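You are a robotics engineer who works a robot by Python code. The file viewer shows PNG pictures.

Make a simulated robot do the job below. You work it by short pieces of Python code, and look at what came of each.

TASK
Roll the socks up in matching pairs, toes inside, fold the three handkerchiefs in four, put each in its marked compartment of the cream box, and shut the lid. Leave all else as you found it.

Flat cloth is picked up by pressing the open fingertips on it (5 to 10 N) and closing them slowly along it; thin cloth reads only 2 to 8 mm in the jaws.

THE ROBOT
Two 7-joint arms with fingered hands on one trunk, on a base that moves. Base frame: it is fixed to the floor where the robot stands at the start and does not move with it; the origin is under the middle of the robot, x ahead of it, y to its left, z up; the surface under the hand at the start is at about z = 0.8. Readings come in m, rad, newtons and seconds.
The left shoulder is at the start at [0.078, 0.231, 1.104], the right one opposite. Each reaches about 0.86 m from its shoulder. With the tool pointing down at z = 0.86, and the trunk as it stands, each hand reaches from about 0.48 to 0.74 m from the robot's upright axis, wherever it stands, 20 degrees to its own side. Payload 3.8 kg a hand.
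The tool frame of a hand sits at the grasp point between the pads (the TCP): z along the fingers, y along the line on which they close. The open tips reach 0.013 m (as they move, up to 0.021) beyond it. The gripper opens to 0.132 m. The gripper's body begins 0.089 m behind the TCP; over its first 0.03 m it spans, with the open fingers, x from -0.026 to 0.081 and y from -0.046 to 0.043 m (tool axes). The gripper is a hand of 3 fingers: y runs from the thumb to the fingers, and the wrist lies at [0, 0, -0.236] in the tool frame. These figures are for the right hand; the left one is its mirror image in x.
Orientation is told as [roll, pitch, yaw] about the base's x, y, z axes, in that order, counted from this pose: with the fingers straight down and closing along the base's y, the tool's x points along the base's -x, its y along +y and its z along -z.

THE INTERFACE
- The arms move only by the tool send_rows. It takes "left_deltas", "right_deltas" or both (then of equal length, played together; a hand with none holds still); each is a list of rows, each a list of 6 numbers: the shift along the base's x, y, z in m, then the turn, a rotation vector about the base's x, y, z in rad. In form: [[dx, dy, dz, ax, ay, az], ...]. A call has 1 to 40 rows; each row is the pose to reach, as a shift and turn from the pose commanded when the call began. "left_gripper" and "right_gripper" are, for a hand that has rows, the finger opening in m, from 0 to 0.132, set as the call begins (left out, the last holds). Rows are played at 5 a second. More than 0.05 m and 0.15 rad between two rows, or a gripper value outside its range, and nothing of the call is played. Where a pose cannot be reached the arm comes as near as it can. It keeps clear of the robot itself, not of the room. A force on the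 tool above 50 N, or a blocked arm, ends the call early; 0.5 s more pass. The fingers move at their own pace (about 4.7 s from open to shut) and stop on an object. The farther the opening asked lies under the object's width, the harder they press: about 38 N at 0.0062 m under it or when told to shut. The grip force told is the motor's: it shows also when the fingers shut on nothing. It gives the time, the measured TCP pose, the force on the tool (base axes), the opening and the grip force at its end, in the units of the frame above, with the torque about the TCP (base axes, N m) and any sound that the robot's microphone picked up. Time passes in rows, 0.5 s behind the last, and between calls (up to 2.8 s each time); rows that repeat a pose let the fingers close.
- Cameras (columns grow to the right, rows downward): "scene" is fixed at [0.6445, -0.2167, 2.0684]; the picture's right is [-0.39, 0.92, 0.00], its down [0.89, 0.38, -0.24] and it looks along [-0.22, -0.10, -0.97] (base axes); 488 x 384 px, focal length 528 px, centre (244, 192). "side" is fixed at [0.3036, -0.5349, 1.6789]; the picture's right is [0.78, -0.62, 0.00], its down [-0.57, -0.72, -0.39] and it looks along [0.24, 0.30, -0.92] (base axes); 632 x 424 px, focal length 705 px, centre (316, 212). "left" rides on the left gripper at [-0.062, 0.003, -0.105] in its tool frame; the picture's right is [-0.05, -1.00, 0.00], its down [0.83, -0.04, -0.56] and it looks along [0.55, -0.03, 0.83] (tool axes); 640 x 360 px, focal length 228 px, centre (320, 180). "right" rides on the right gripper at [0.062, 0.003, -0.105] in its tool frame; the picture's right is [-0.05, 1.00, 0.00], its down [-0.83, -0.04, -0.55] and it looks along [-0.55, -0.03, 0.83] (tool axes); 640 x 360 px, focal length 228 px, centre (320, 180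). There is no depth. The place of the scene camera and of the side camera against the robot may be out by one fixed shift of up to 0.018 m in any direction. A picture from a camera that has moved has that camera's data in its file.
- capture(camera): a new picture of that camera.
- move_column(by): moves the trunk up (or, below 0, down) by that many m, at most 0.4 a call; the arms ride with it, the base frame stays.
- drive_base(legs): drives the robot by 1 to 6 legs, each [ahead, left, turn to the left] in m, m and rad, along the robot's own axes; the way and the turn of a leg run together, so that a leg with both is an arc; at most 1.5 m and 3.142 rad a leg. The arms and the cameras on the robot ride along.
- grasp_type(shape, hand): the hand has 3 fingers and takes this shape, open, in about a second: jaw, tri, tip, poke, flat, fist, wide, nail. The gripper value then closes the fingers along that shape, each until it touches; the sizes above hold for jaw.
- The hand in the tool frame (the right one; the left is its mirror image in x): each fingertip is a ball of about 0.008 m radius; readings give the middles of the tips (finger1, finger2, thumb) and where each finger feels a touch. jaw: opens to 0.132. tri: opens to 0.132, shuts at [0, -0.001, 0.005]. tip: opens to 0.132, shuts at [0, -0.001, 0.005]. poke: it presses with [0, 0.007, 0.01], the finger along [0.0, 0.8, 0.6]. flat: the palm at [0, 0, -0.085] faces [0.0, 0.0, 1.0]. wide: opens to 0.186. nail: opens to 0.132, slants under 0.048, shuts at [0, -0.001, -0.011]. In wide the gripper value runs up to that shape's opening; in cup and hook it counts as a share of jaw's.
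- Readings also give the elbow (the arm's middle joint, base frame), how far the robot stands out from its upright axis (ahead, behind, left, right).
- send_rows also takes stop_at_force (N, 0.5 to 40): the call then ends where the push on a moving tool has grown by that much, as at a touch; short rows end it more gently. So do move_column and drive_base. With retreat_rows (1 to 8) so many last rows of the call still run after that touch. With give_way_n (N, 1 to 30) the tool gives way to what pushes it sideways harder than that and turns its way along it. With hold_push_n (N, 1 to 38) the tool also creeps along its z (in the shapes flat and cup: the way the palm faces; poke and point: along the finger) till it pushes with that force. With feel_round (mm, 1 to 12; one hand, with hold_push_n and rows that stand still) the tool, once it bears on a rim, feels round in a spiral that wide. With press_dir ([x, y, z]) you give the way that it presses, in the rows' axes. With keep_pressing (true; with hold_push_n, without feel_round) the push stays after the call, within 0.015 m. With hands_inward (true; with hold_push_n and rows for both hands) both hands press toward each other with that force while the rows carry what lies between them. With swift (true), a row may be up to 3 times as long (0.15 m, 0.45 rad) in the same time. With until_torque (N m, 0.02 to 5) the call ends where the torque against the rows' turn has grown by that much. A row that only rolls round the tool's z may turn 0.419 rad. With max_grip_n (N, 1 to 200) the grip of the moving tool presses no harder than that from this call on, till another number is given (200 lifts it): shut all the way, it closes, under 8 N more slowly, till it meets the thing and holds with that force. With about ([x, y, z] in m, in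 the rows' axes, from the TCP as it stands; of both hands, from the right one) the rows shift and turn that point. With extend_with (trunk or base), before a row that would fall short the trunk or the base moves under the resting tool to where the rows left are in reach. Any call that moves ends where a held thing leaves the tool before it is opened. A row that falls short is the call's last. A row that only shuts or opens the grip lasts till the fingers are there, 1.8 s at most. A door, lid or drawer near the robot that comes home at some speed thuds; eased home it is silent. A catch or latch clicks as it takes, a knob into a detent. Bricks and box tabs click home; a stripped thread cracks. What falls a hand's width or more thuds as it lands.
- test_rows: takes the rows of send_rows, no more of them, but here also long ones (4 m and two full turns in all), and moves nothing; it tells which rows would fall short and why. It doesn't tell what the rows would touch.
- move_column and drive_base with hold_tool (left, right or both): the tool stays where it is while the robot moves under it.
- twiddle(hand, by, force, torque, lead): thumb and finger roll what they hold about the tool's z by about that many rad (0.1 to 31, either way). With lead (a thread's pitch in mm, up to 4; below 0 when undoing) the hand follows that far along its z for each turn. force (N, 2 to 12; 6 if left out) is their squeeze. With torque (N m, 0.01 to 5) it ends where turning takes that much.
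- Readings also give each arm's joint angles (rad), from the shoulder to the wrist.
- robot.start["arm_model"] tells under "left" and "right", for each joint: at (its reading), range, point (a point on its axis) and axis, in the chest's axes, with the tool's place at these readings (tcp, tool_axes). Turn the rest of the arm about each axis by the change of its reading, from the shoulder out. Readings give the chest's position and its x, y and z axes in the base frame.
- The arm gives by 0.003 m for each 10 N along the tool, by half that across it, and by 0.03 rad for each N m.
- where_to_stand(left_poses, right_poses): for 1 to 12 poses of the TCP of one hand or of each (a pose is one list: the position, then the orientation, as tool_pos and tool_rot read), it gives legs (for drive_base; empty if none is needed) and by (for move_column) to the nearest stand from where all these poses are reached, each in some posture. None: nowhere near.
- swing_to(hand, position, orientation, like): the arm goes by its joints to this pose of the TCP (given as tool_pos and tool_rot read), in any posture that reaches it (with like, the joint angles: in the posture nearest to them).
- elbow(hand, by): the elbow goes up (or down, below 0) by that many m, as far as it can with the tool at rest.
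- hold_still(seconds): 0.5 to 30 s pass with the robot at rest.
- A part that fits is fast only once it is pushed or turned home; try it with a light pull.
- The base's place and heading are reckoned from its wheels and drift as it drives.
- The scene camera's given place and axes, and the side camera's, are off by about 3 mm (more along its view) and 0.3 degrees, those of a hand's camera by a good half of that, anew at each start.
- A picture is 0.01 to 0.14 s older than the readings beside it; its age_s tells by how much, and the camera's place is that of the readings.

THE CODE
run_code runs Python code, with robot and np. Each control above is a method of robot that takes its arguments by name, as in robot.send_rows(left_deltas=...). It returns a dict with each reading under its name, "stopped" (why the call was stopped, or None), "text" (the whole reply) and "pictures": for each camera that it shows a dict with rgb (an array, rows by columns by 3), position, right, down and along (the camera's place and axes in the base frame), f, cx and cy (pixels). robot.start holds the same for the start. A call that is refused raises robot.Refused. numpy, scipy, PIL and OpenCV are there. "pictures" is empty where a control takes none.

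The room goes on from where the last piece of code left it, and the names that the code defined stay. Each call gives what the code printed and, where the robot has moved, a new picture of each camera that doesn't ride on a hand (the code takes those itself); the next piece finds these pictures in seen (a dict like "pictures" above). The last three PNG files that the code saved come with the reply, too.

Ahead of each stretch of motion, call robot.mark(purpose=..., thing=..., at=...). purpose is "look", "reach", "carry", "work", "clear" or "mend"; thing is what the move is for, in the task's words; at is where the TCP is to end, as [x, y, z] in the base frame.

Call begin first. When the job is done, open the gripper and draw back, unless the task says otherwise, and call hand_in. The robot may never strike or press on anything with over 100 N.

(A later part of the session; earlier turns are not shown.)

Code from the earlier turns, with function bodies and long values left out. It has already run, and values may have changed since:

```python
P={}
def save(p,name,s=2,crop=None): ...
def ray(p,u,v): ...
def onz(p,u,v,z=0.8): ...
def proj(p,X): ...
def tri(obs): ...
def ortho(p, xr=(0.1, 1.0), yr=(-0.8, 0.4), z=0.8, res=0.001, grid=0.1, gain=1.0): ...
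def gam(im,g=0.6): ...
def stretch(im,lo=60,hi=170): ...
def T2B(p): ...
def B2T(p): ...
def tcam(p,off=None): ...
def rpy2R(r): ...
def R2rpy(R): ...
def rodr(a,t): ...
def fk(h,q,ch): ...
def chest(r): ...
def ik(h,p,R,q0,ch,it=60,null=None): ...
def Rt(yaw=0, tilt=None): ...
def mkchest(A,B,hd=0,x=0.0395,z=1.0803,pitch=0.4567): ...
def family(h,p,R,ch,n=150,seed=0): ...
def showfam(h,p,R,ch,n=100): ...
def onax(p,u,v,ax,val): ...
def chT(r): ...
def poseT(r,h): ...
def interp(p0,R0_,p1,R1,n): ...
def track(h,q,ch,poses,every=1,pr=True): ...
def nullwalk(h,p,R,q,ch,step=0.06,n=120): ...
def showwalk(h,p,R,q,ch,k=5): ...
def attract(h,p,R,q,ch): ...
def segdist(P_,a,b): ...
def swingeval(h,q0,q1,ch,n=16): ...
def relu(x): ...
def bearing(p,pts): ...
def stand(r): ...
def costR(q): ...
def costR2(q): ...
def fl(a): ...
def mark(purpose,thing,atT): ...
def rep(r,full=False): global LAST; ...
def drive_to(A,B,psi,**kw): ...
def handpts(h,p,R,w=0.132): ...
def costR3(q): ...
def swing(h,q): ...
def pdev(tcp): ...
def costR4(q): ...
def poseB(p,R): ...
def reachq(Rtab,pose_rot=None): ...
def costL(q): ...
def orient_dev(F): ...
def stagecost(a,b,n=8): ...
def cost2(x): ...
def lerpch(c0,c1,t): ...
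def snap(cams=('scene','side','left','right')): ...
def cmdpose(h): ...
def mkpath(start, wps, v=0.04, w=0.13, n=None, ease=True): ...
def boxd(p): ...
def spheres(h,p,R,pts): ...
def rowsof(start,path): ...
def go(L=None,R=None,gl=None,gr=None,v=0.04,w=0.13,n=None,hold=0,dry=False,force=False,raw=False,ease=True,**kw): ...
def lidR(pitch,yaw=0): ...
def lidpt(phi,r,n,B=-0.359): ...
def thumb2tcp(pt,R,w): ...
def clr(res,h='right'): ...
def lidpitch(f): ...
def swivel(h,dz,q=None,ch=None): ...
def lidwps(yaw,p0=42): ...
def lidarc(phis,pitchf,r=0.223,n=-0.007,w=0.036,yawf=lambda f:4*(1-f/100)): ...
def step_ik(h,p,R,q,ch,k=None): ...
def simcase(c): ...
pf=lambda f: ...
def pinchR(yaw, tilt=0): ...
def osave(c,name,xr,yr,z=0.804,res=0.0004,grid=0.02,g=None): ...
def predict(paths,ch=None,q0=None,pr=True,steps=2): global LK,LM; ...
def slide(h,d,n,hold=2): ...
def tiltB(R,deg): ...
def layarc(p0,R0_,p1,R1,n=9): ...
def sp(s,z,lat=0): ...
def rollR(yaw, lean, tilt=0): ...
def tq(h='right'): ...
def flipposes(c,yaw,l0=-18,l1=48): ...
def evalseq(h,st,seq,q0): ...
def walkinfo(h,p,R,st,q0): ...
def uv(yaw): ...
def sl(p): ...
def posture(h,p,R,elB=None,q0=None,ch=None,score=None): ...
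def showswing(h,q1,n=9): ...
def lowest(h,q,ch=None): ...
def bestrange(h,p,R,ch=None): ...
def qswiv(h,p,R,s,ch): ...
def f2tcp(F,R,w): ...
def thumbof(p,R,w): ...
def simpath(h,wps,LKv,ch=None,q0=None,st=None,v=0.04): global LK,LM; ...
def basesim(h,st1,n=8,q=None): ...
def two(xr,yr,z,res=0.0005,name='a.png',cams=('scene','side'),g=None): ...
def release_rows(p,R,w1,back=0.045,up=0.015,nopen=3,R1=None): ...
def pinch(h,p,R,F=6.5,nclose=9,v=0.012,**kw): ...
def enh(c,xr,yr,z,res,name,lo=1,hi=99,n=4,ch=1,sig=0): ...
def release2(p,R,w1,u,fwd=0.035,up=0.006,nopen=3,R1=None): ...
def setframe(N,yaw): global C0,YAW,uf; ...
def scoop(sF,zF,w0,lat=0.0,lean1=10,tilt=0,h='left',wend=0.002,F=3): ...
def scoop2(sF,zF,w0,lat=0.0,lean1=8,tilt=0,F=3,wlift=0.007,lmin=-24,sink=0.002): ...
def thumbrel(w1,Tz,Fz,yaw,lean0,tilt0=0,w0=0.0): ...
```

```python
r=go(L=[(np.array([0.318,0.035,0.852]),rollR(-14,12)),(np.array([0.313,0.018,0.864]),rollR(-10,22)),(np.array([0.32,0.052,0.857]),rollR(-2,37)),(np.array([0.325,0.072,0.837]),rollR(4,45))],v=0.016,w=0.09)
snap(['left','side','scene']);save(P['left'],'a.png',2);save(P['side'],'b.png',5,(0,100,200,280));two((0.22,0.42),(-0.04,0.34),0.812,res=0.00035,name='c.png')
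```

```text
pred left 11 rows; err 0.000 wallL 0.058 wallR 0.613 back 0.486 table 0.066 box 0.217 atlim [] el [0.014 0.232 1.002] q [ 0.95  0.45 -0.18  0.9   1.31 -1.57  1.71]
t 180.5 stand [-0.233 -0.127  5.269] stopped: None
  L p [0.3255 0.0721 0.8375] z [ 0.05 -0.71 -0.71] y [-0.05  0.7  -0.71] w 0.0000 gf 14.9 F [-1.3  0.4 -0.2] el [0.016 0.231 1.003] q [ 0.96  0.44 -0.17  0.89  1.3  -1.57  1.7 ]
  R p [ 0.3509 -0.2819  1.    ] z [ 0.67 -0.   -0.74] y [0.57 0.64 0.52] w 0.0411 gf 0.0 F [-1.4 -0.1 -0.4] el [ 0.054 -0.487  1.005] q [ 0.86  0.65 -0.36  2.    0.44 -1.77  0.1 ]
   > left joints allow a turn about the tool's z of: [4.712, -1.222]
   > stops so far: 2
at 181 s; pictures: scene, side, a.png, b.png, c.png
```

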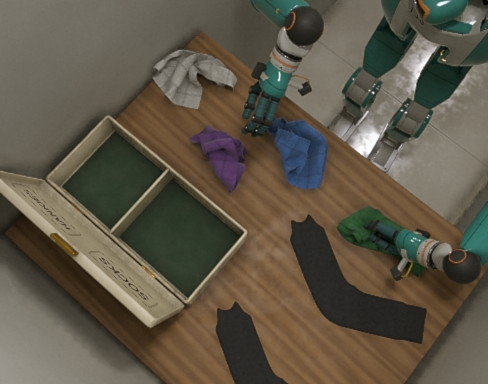

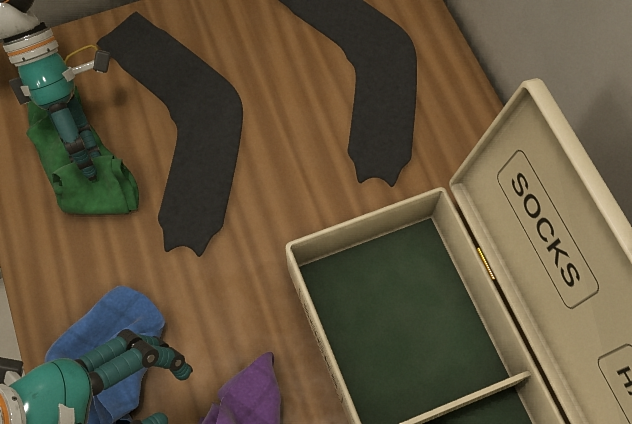

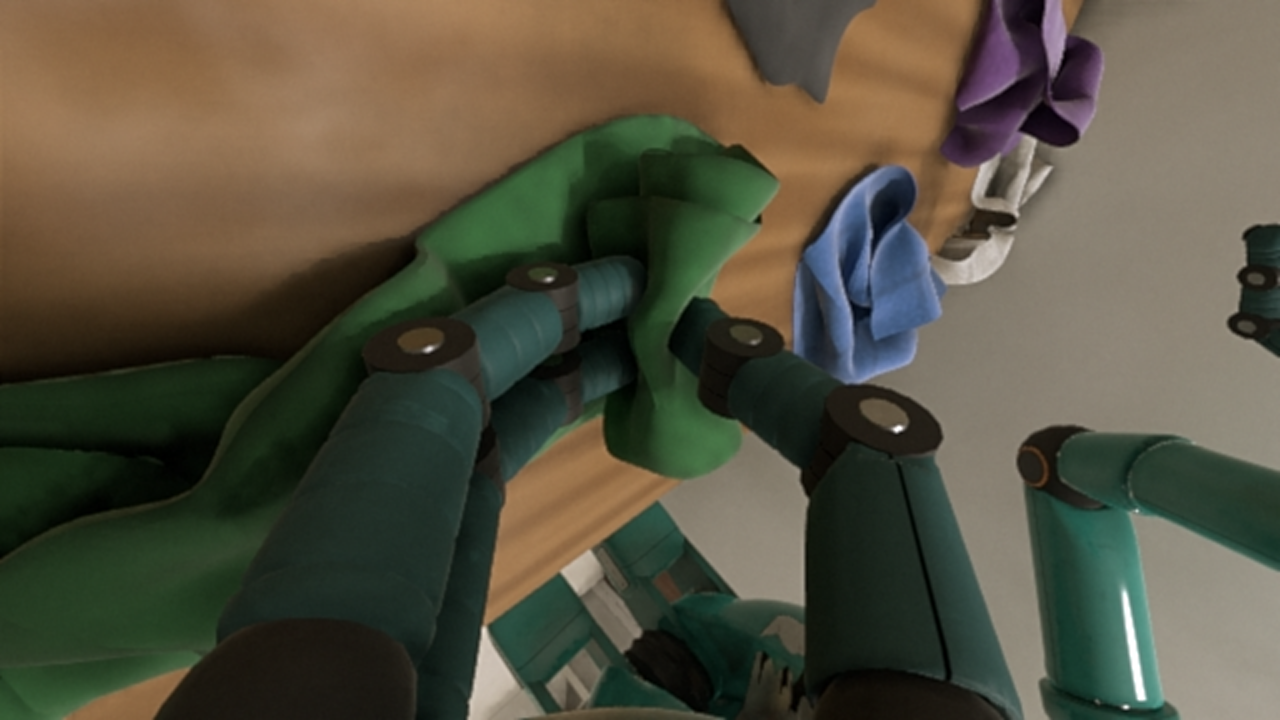

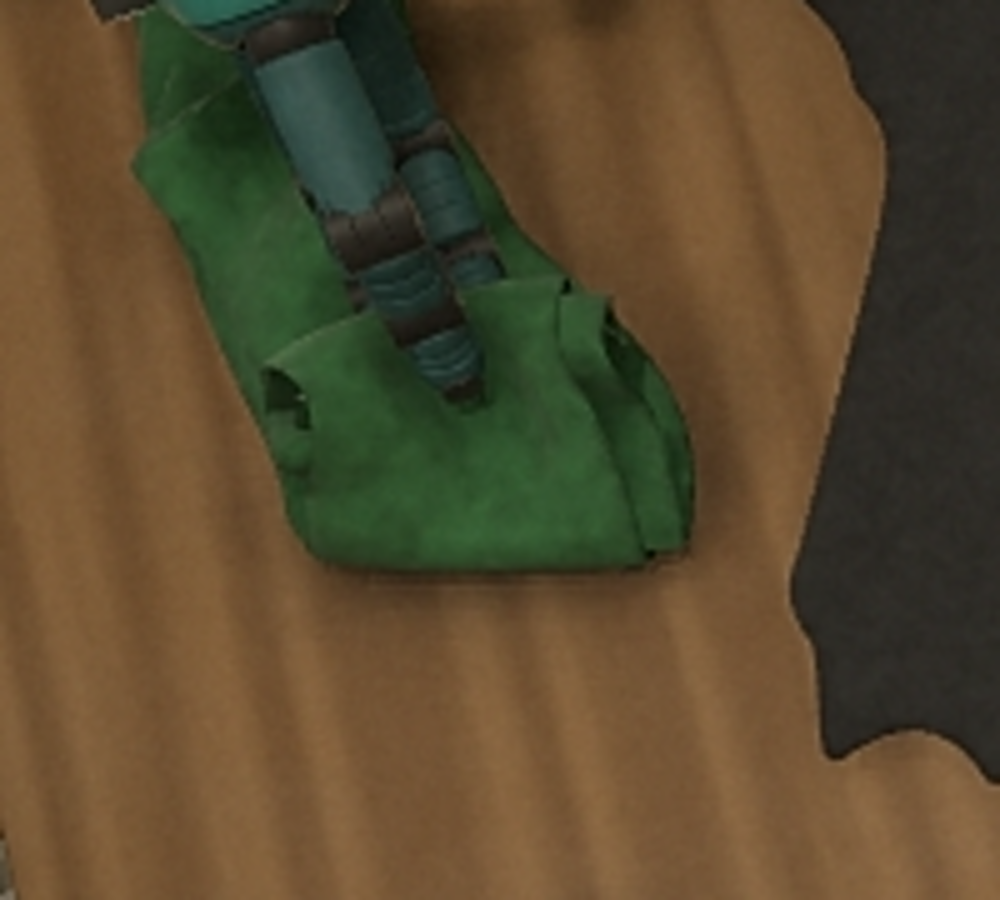

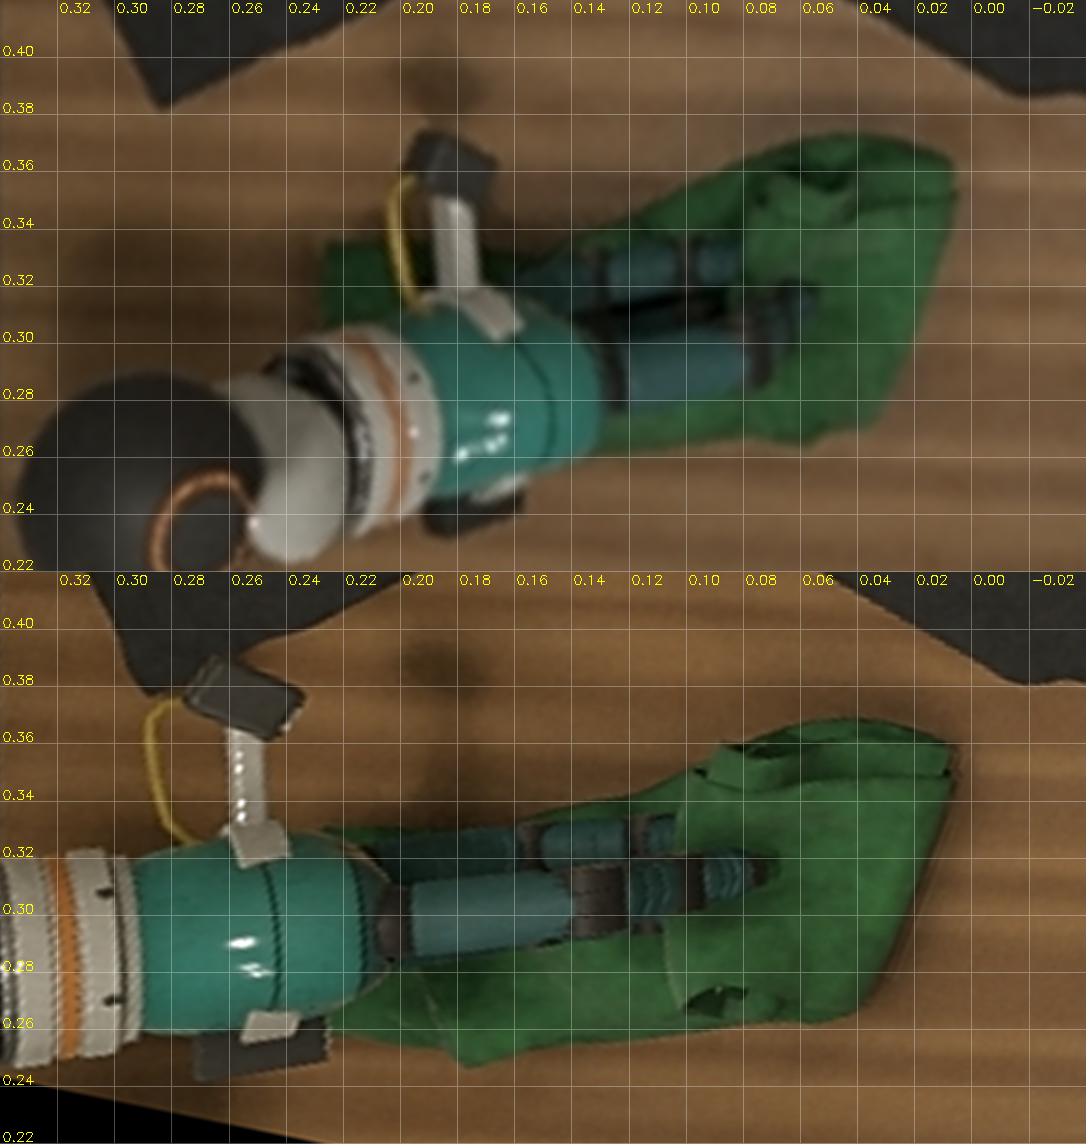

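```python
mark('clear','green socks',[0.323,0.09,0.833])
r=go(L=thumbrel(0.038,0.832,0.825,4,45,0),raw=True,gl=0.038)
snap(['left']);save(P['left'],'c.png',2)
setframe((0.319,0.017),-14)
mark('reach','green socks: rear edge of the roll',sp(0.012,0.826))
r=go(L=[(np.array([0.324,0.082,0.858]),rollR(0,2)),(sp(0.014,0.862),rollR(-12,-15))],v=0.022,w=0.1)
snap(['left','side','scene']);save(P['left'],'a.png',2);osave('left','b.png',(0.22,0.40),(-0.02,0.26),z=0.816,res=0.00025,g=0.8)
```

```text
pred left 8 rows; err 0.000 wallL 0.057 wallR 0.661 back 0.490 table 0.065 box 0.267 atlim [] el [0.042 0.214 1.033] q [ 1.09  0.45 -0.52  1.07  0.9  -1.71  2.06]
t 183.8 stand [-0.233 -0.127  5.269] stopped: None
  L p [0.3245 0.0911 0.8329] z [ 0.01 -0.1  -0.99] y [-0.07  0.99 -0.1 ] w 0.0391 gf 0.1 F [ 0.3 -0.4  1. ] el [0.042 0.212 1.033] q [ 1.09  0.44 -0.51  1.07  0.88 -1.71  2.06]
  R p [ 0.3509 -0.2819  0.9997] z [ 0.67 -0.   -0.74] y [0.57 0.64 0.52] w 0.0411 gf 0.0 F [-1.2  0.1 -0.3] el [ 0.054 -0.487  1.005] q [ 0.86  0.65 -0.36  2.    0.44 -1.77  0.1 ]
   > left joints allow a turn about the tool's z of: [5.061, -1.745]
   > stops so far: 2
 pred left 6 rows; err 0.000 wallL 0.079 wallR 0.521 back 0.489 table 0.104 box 0.187 atlim [] el [0.071 0.148 1.062] q [ 1.26  0.29 -0.77  1.06  0.72 -1.84  2.03]
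   alt left elbow B range 0.154 0.211 end [0.074 0.154 1.073] ok True
t 185.3 stand [-0.233 -0.127  5.269] stopped: None
  L p [0.323  0.0308 0.8625] z [ 0.05  0.26 -0.97] y [0.2  0.94 0.26] w 0.0391 gf 0.0 F [0.7 0.  0.4] el [0.072 0.148 1.064] q [ 1.27  0.3  -0.78  1.06  0.73 -1.84  2.04]
  R p [ 0.3509 -0.2819  0.9998] z [ 0.67 -0.   -0.74] y [0.57 0.64 0.52] w 0.0411 gf 0.1 F [-1.5  0.2 -0.2] el [ 0.055 -0.486  1.005] q [ 0.86  0.65 -0.35  2.    0.44 -1.77  0.1 ]
   > left joints allow a turn about the tool's z of: [5.236, -1.745]
   > stops so far: 2
at 185 s; pictures: scene, side, c.png, a.png, b.png
```

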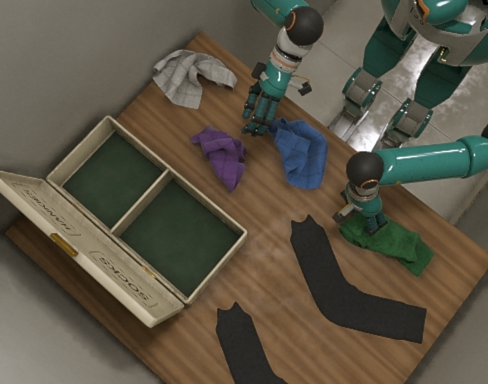

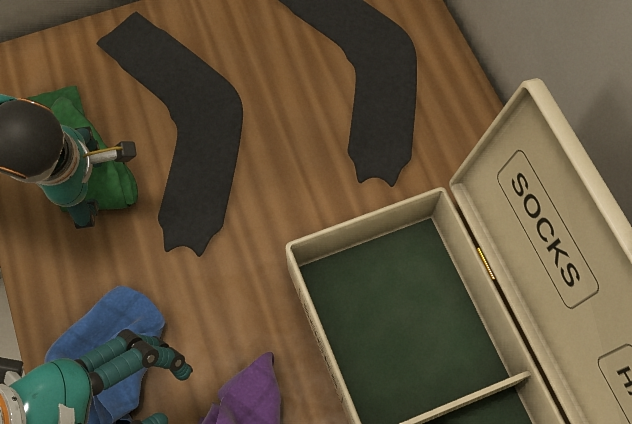

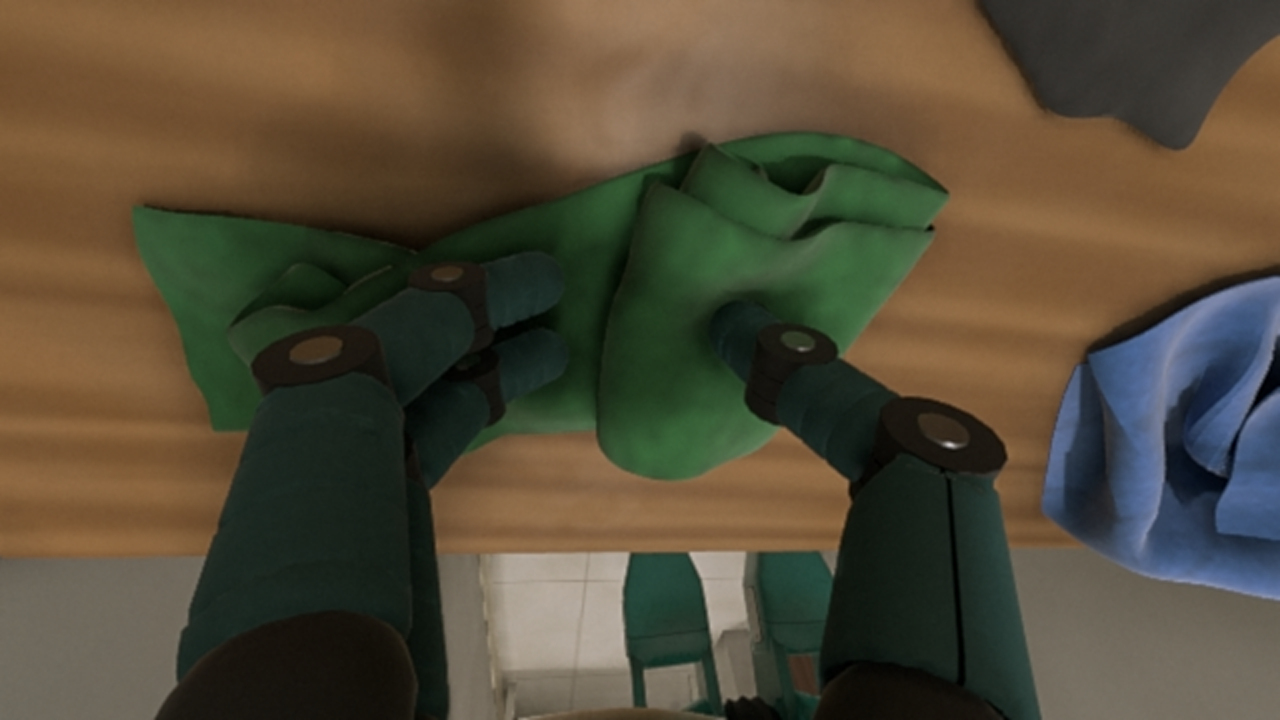

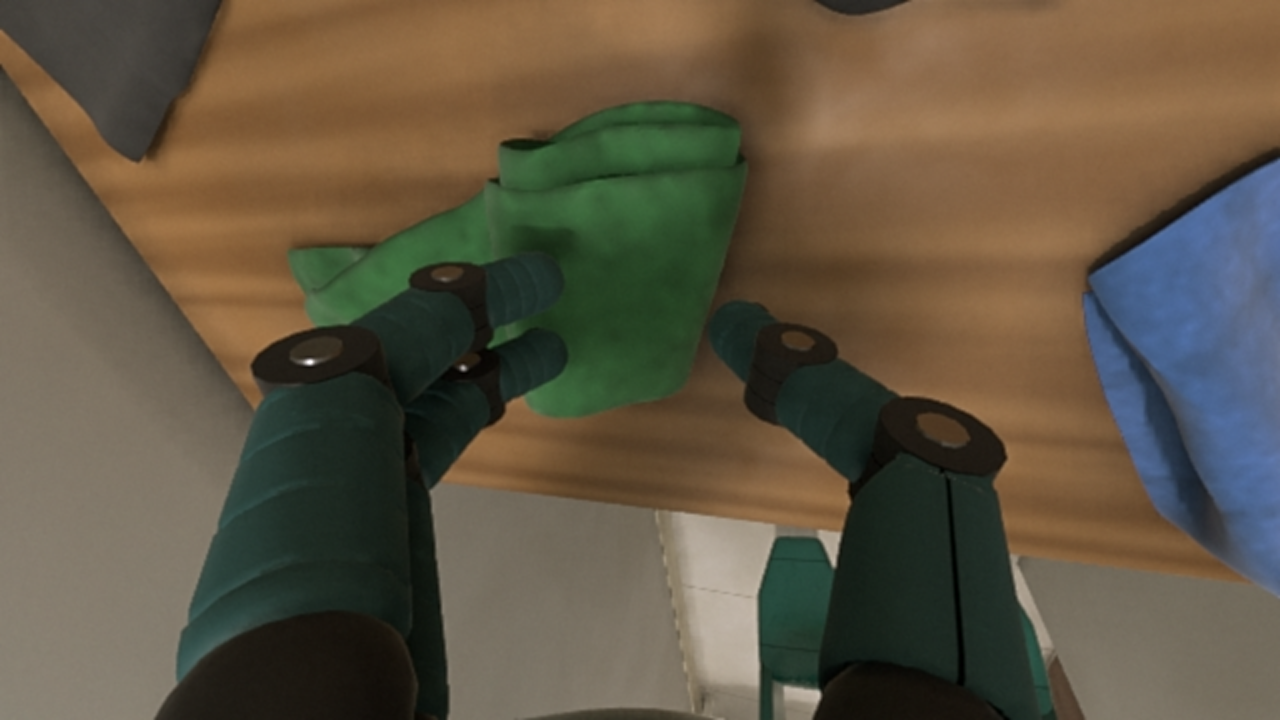

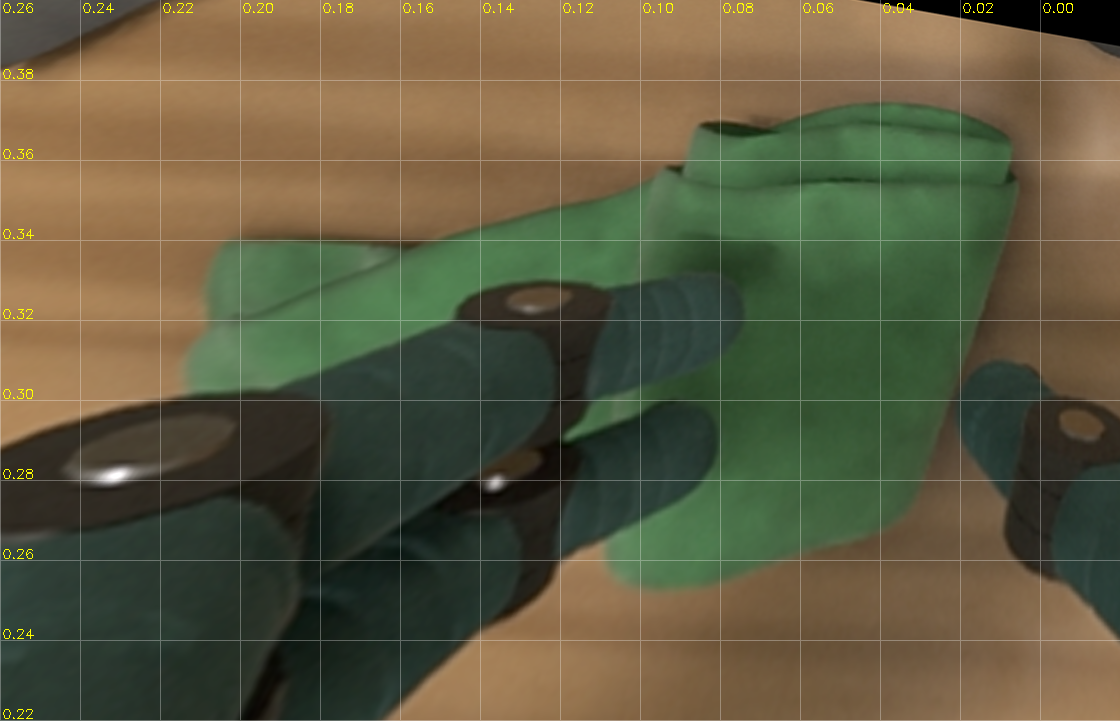

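```python
setframe((0.318,0.016),-16)
mark('work','green socks: fourth turn',[0.308,0.066,0.84])
r=scoop2(0.040,0.826,0.039,lat=0.0)
snap(['left','side']);save(P['left'],'a.png',2);save(P['side'],'b.png',5,(0,100,200,280))
```

```text
lean0 -14.6 thumb [-0.0144  0.    ]
 pred left 4 rows; err 0.000 wallL 0.141 wallR 0.520 back 0.498 table 0.082 box 0.175 atlim [] el [0.064 0.148 1.048] q [ 1.22  0.28 -0.82  1.04  0.71 -1.75  1.98]
t 186.6 stand [-0.233 -0.127  5.269] stopped: None
  L p [0.3212 0.0289 0.8253] z [ 0.07  0.24 -0.97] y [0.27 0.93 0.25] w 0.0391 gf 0.1 F [ 0.3 -0.3  2.6] el [0.064 0.149 1.047] q [ 1.22  0.28 -0.81  1.04  0.7  -1.76  1.97]
  R p [ 0.3507 -0.2818  0.9999] z [ 0.67 -0.   -0.74] y [0.57 0.64 0.52] w 0.0411 gf 0.1 F [-1.6 -0.1 -0.2] el [ 0.055 -0.486  1.005] q [ 0.86  0.65 -0.35  2.    0.44 -1.77  0.1 ]
   > left joints allow a turn about the tool's z of: [5.061, -1.745]
   > stops so far: 2
 pred left 2 rows; err 0.000 wallL 0.143 wallR 0.520 back 0.502 table 0.082 box 0.175 atlim [] el [0.064 0.147 1.047] q [ 1.22  0.28 -0.81  1.04  0.7  -1.76  1.98]
t 187.6 stand [-0.233 -0.127  5.269] stopped: None
  L p [0.3213 0.0286 0.8255] z [ 0.07  0.24 -0.97] y [0.27 0.93 0.25] w 0.0374 gf 0.0 F [ 0.5 -0.   2.5] el [0.064 0.149 1.047] q [ 1.22  0.28 -0.81  1.04  0.7  -1.76  1.98]
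  R p [ 0.3507 -0.2819  0.9997] z [ 0.67 -0.   -0.74] y [0.57 0.64 0.52] w 0.0411 gf 0.1 F [-1.5 -0.  -0.4] el [ 0.055 -0.486  1.005] q [ 0.86  0.65 -0.35  2.    0.44 -1.77  0.1 ]
   > left_mean force: [0.43, -0.23, 2.44]
   > right_mean force: [-1.4, 0.43, -0.27]
   > left joints allow a turn about the tool's z of: [5.061, -1.745]
   > stops so far: 2
[-0.06   0.151 -0.002] []
F0 [0.3289 0.0554 0.8276] thumb [0.314  0.0031 0.8144]
 pred left 10 rows; err 0.000 wallL 0.103 wallR 0.498 back 0.485 table 0.076 box 0.172 atlim [] el [0.058 0.187 1.047] q [ 1.17  0.38 -0.59  0.97  0.97 -1.68  1.75]
t 190.4 stand [-0.233 -0.127  5.269] stopped: None
  L p [0.3277 0.0492 0.8328] z [-0.04 -0.14 -0.99] y [ 0.28  0.95 -0.14] w 0.0000 gf 15.0 F [0.1 0.6 2.3] el [0.057 0.186 1.045] q [ 1.17  0.38 -0.57  0.96  0.95 -1.69  1.73]
  R p [ 0.3507 -0.2819  0.9994] z [ 0.67 -0.   -0.74] y [0.57 0.64 0.51] w 0.0411 gf 0.0 F [-1.4 -0.1 -0.3] el [ 0.055 -0.486  1.005] q [ 0.86  0.65 -0.35  2.    0.44 -1.77  0.1 ]
   > left joints allow a turn about the tool's z of: [4.712, -1.396]
   > stops so far: 2
at 191 s; pictures: scene, side, a.png, b.png
```

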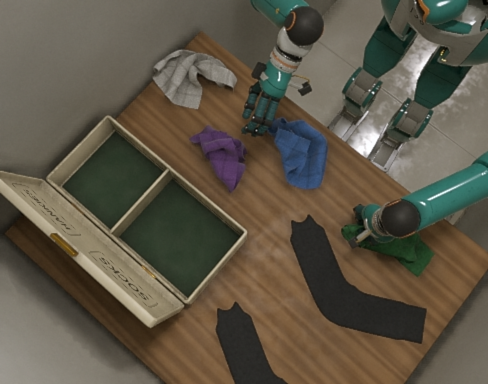

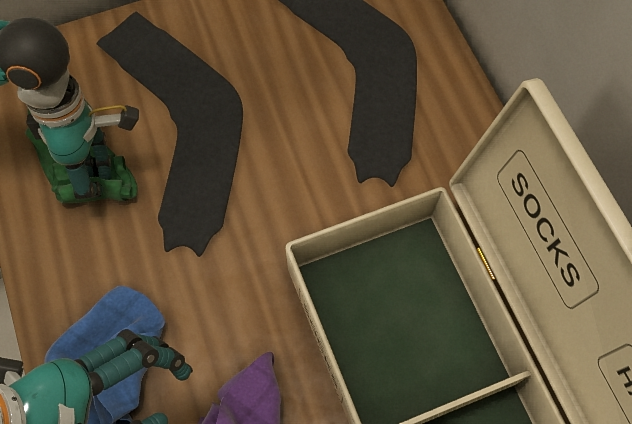

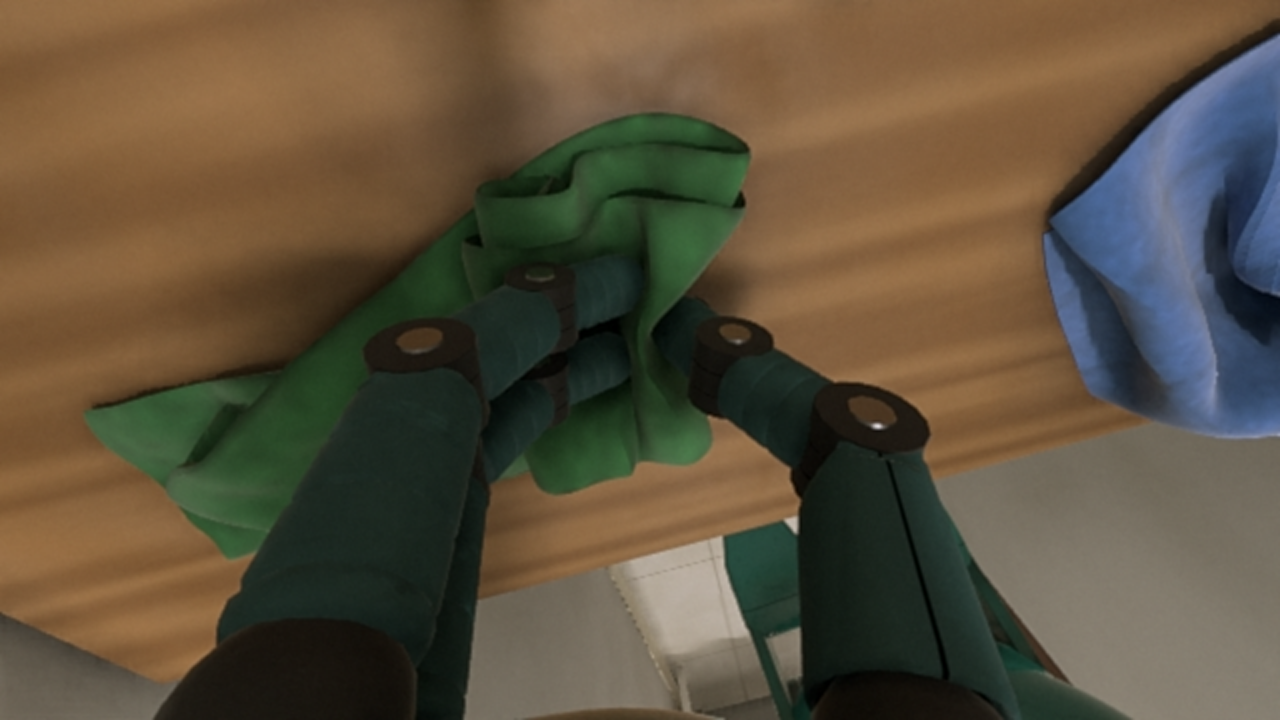

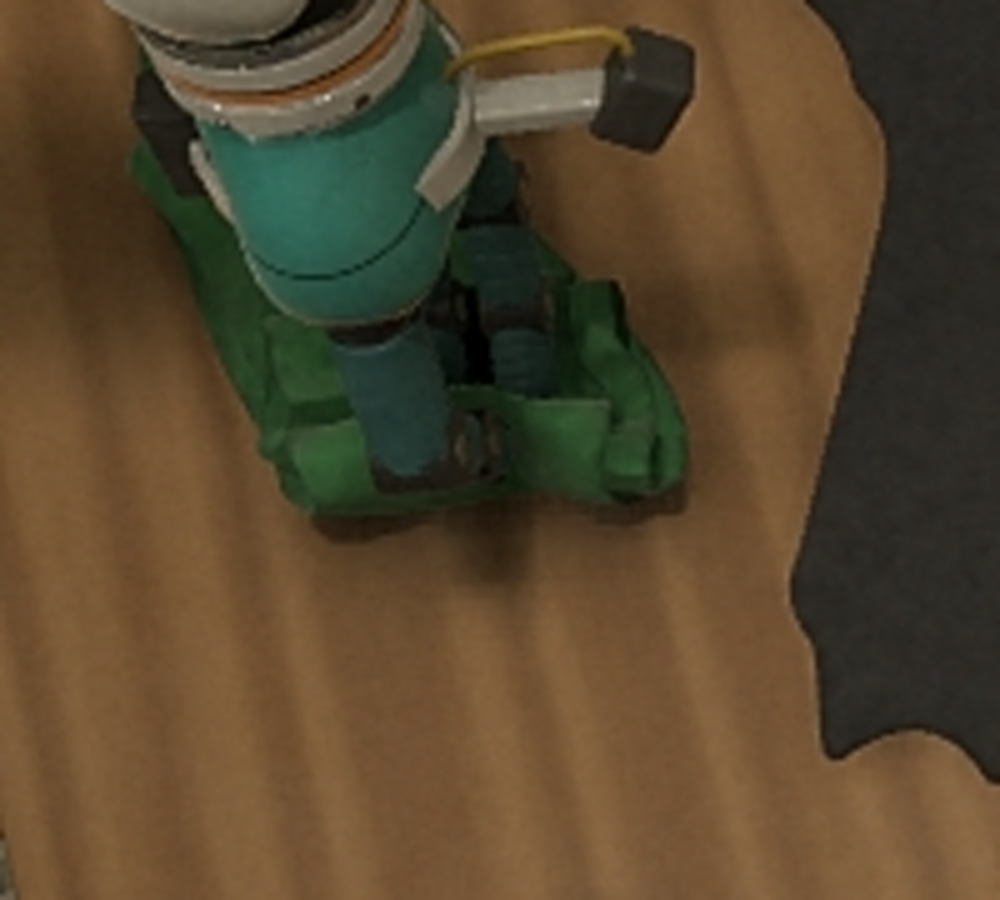

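```python
r=go(L=[(np.array([0.322,0.036,0.86]),rollR(-12,14)),(np.array([0.318,0.012,0.880]),rollR(-6,24)),(np.array([0.313,0.047,0.872]),rollR(2,38)),(np.array([0.309,0.068,0.843]),rollR(6,46))],v=0.017,w=0.09)
snap(['left','side','scene']);save(P['left'],'a.png',2);save(P['side'],'b.png',5,(0,100,200,280));two((0.22,0.42),(-0.04,0.34),0.812,res=0.00035,name='c.png')
```

```text
pred left 11 rows; err 0.000 wallL 0.051 wallR 0.614 back 0.485 table 0.070 box 0.214 atlim [] el [-0.007  0.239  0.98 ] q [ 0.86  0.45 -0.13  1.08  1.29 -1.58  1.81]
t 193.3 stand [-0.233 -0.127  5.269] stopped: None
  L p [0.3089 0.0688 0.843 ] z [ 0.08 -0.71 -0.7 ] y [-0.08  0.69 -0.72] w 0.0000 gf 15.5 F [-1.2  0.1  0.1] el [-0.006  0.237  0.979] q [ 0.86  0.44 -0.12  1.08  1.28 -1.59  1.81]
  R p [ 0.3508 -0.282   1.    ] z [ 0.67 -0.   -0.74] y [0.57 0.64 0.52] w 0.0411 gf 0.1 F [-1.2  0.1 -0.4] el [ 0.055 -0.486  1.005] q [ 0.86  0.65 -0.35  2.    0.44 -1.77  0.1 ]
   > left joints allow a turn about the tool's z of: [4.712, -1.222]
   > stops so far: 2
at 193 s; pictures: scene, side, a.png, b.png, c.png
```

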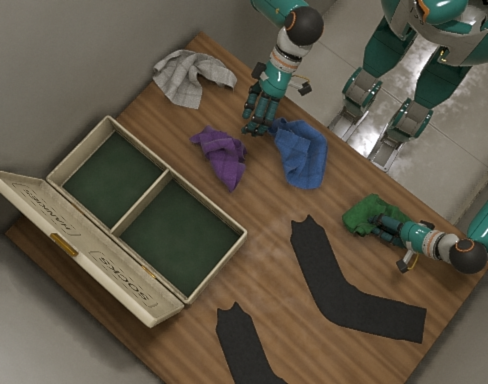

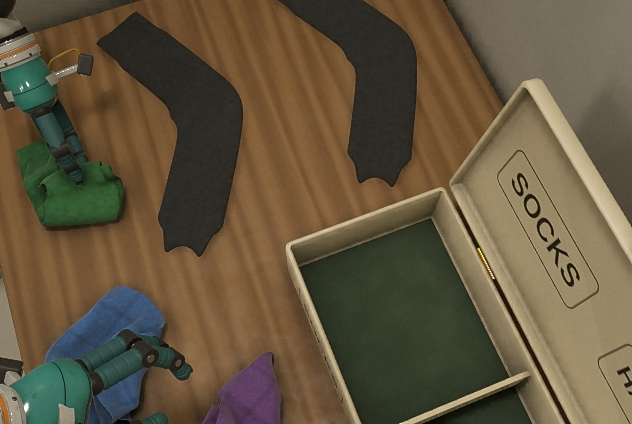

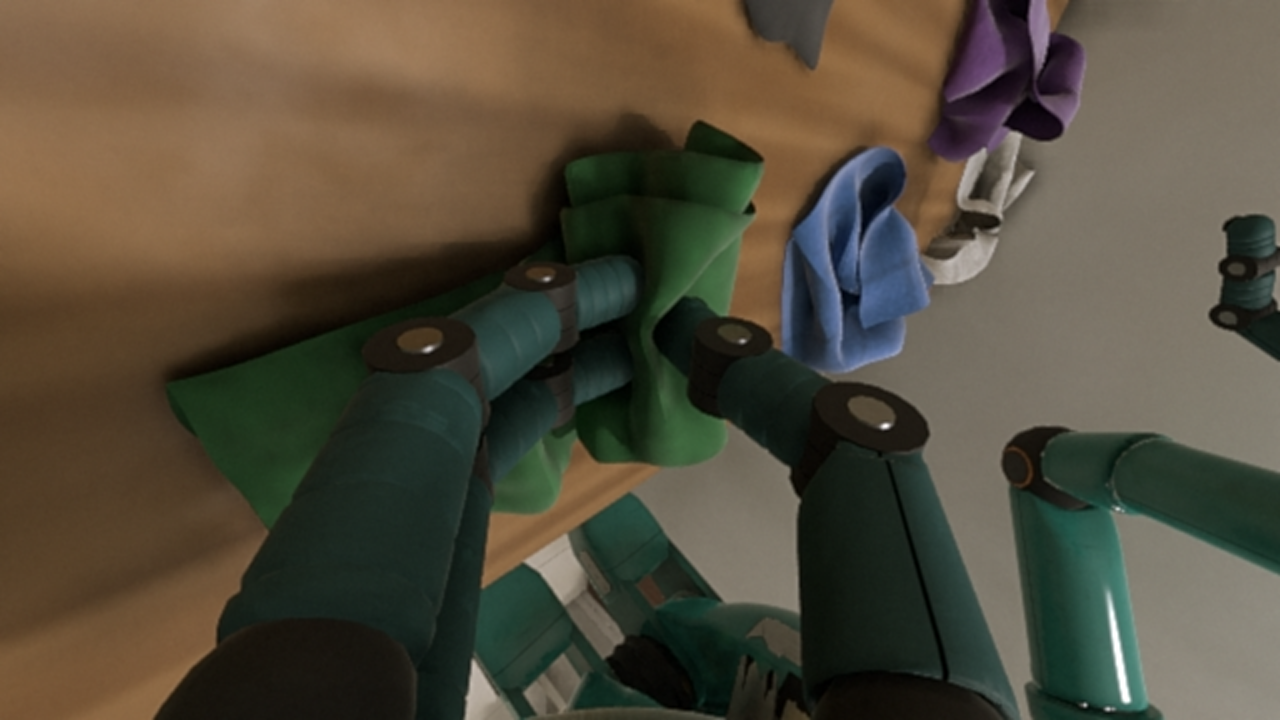

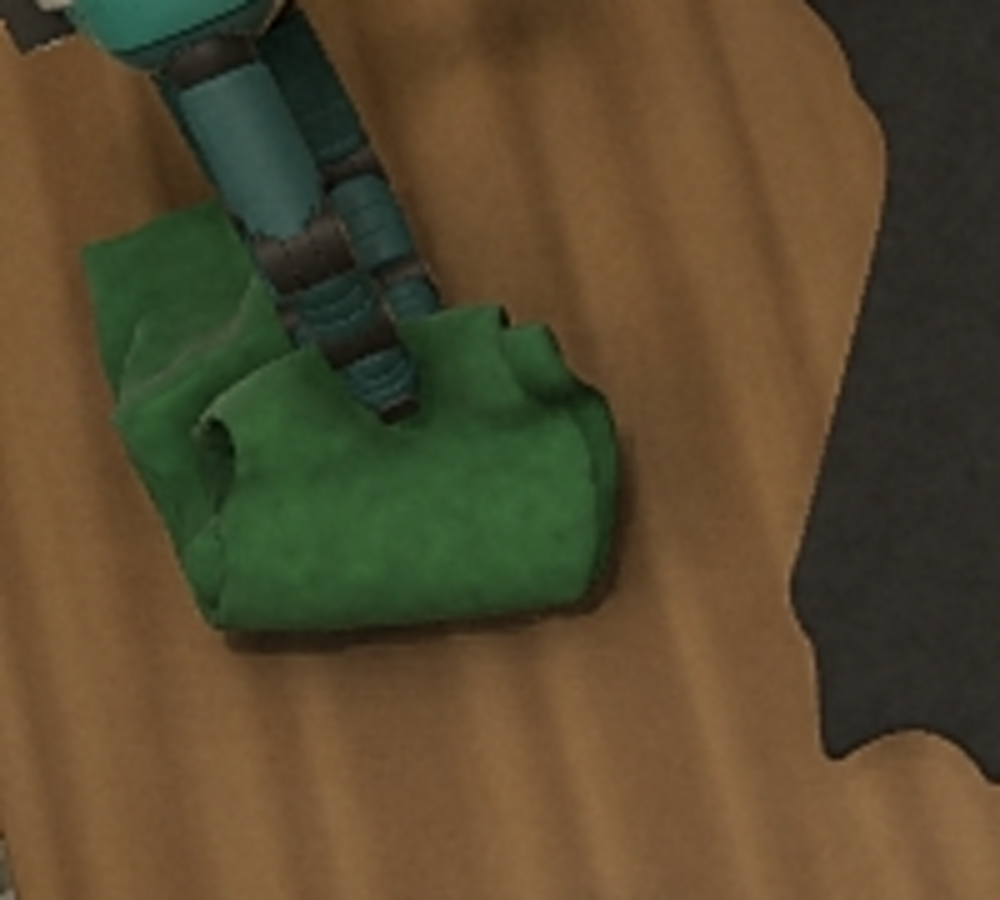

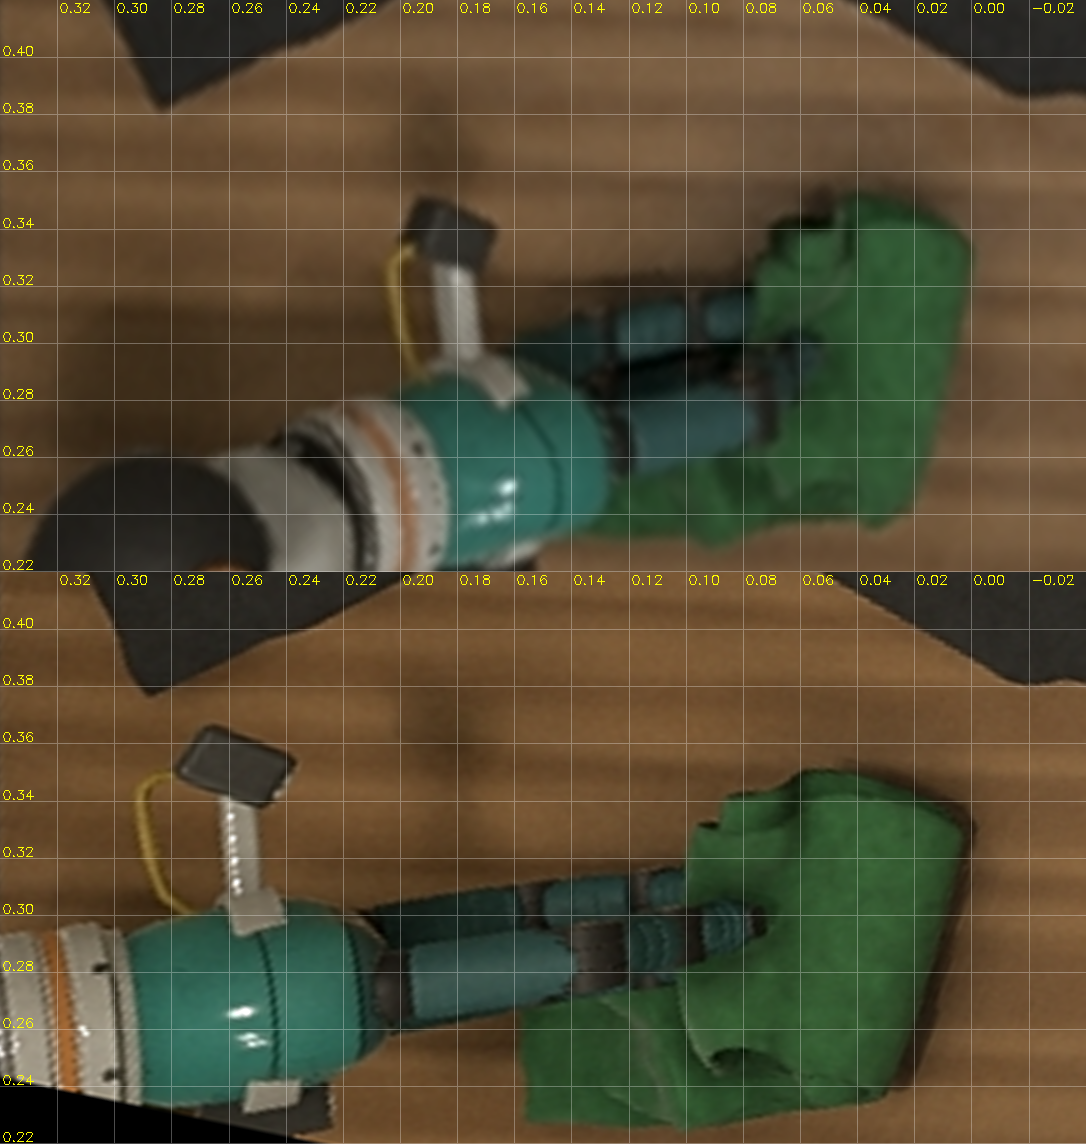

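```python
mark('clear','green socks',[0.306,0.088,0.838])
r=go(L=thumbrel(0.042,0.836,0.830,6,46,0),raw=True,gl=0.042)
snap(['left']);save(P['left'],'c.png',2)
setframe((0.296,0.005),-10)
mark('reach','green socks: rear edge of the roll',sp(0.014,0.83))
r=go(L=[(np.array([0.306,0.078,0.868]),rollR(2,2)),(sp(0.016,0.872),rollR(-9,-17))],v=0.022,w=0.1)
snap(['left','side','scene']);save(P['left'],'a.png',2);osave('left','b.png',(0.20,0.38),(-0.03,0.2),z=0.818,res=0.00025,g=0.8)
```

```text
pred left 9 rows; err 0.000 wallL 0.050 wallR 0.657 back 0.508 table 0.069 box 0.274 atlim [] el [0.032 0.221 1.02 ] q [ 1.05  0.46 -0.49  1.2   0.86 -1.77  2.15]
t 195.4 stand [-0.233 -0.127  5.269] stopped: None
  L p [0.3065 0.0891 0.838 ] z [ 0.01 -0.08 -1.  ] y [-0.1   0.99 -0.08] w 0.0422 gf 0.1 F [ 0.  -0.4  0.6] el [0.033 0.223 1.022] q [ 1.05  0.46 -0.51  1.21  0.88 -1.77  2.16]
  R p [ 0.3509 -0.2819  0.9997] z [ 0.67 -0.   -0.74] y [0.57 0.64 0.52] w 0.0411 gf 0.0 F [-1.3  0.1 -0.4] el [ 0.055 -0.486  1.005] q [ 0.86  0.65 -0.35  2.    0.44 -1.77  0.1 ]
   > left joints allow a turn about the tool's z of: [5.236, -1.745]
   > stops so far: 2
 pred left 7 rows; err 0.000 wallL 0.068 wallR 0.503 back 0.507 table 0.108 box 0.200 atlim [] el [0.068 0.151 1.056] q [ 1.25  0.3  -0.79  1.19  0.72 -1.94  2.16]
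   alt left elbow B range 0.166 0.223 end [0.079 0.166 1.087] ok True
t 197.5 stand [-0.233 -0.127  5.269] stopped: None
  L p [0.2992 0.0211 0.8722] z [ 0.05  0.29 -0.96] y [0.15 0.94 0.29] w 0.0422 gf 0.1 F [ 0.5 -0.6  0.3] el [0.074 0.159 1.073] q [ 1.3   0.35 -0.9   1.18  0.84 -1.89  2.22]
  R p [ 0.3509 -0.2818  1.    ] z [ 0.67 -0.   -0.74] y [0.57 0.64 0.52] w 0.0411 gf 0.1 F [-1.5  0.1 -0.5] el [ 0.055 -0.486  1.005] q [ 0.86  0.65 -0.35  2.    0.44 -1.77  0.1 ]
   > left joints allow a turn about the tool's z of: [5.411, -0.873]
   > stops so far: 2
at 198 s; pictures: scene, side, c.png, a.png, b.png
```

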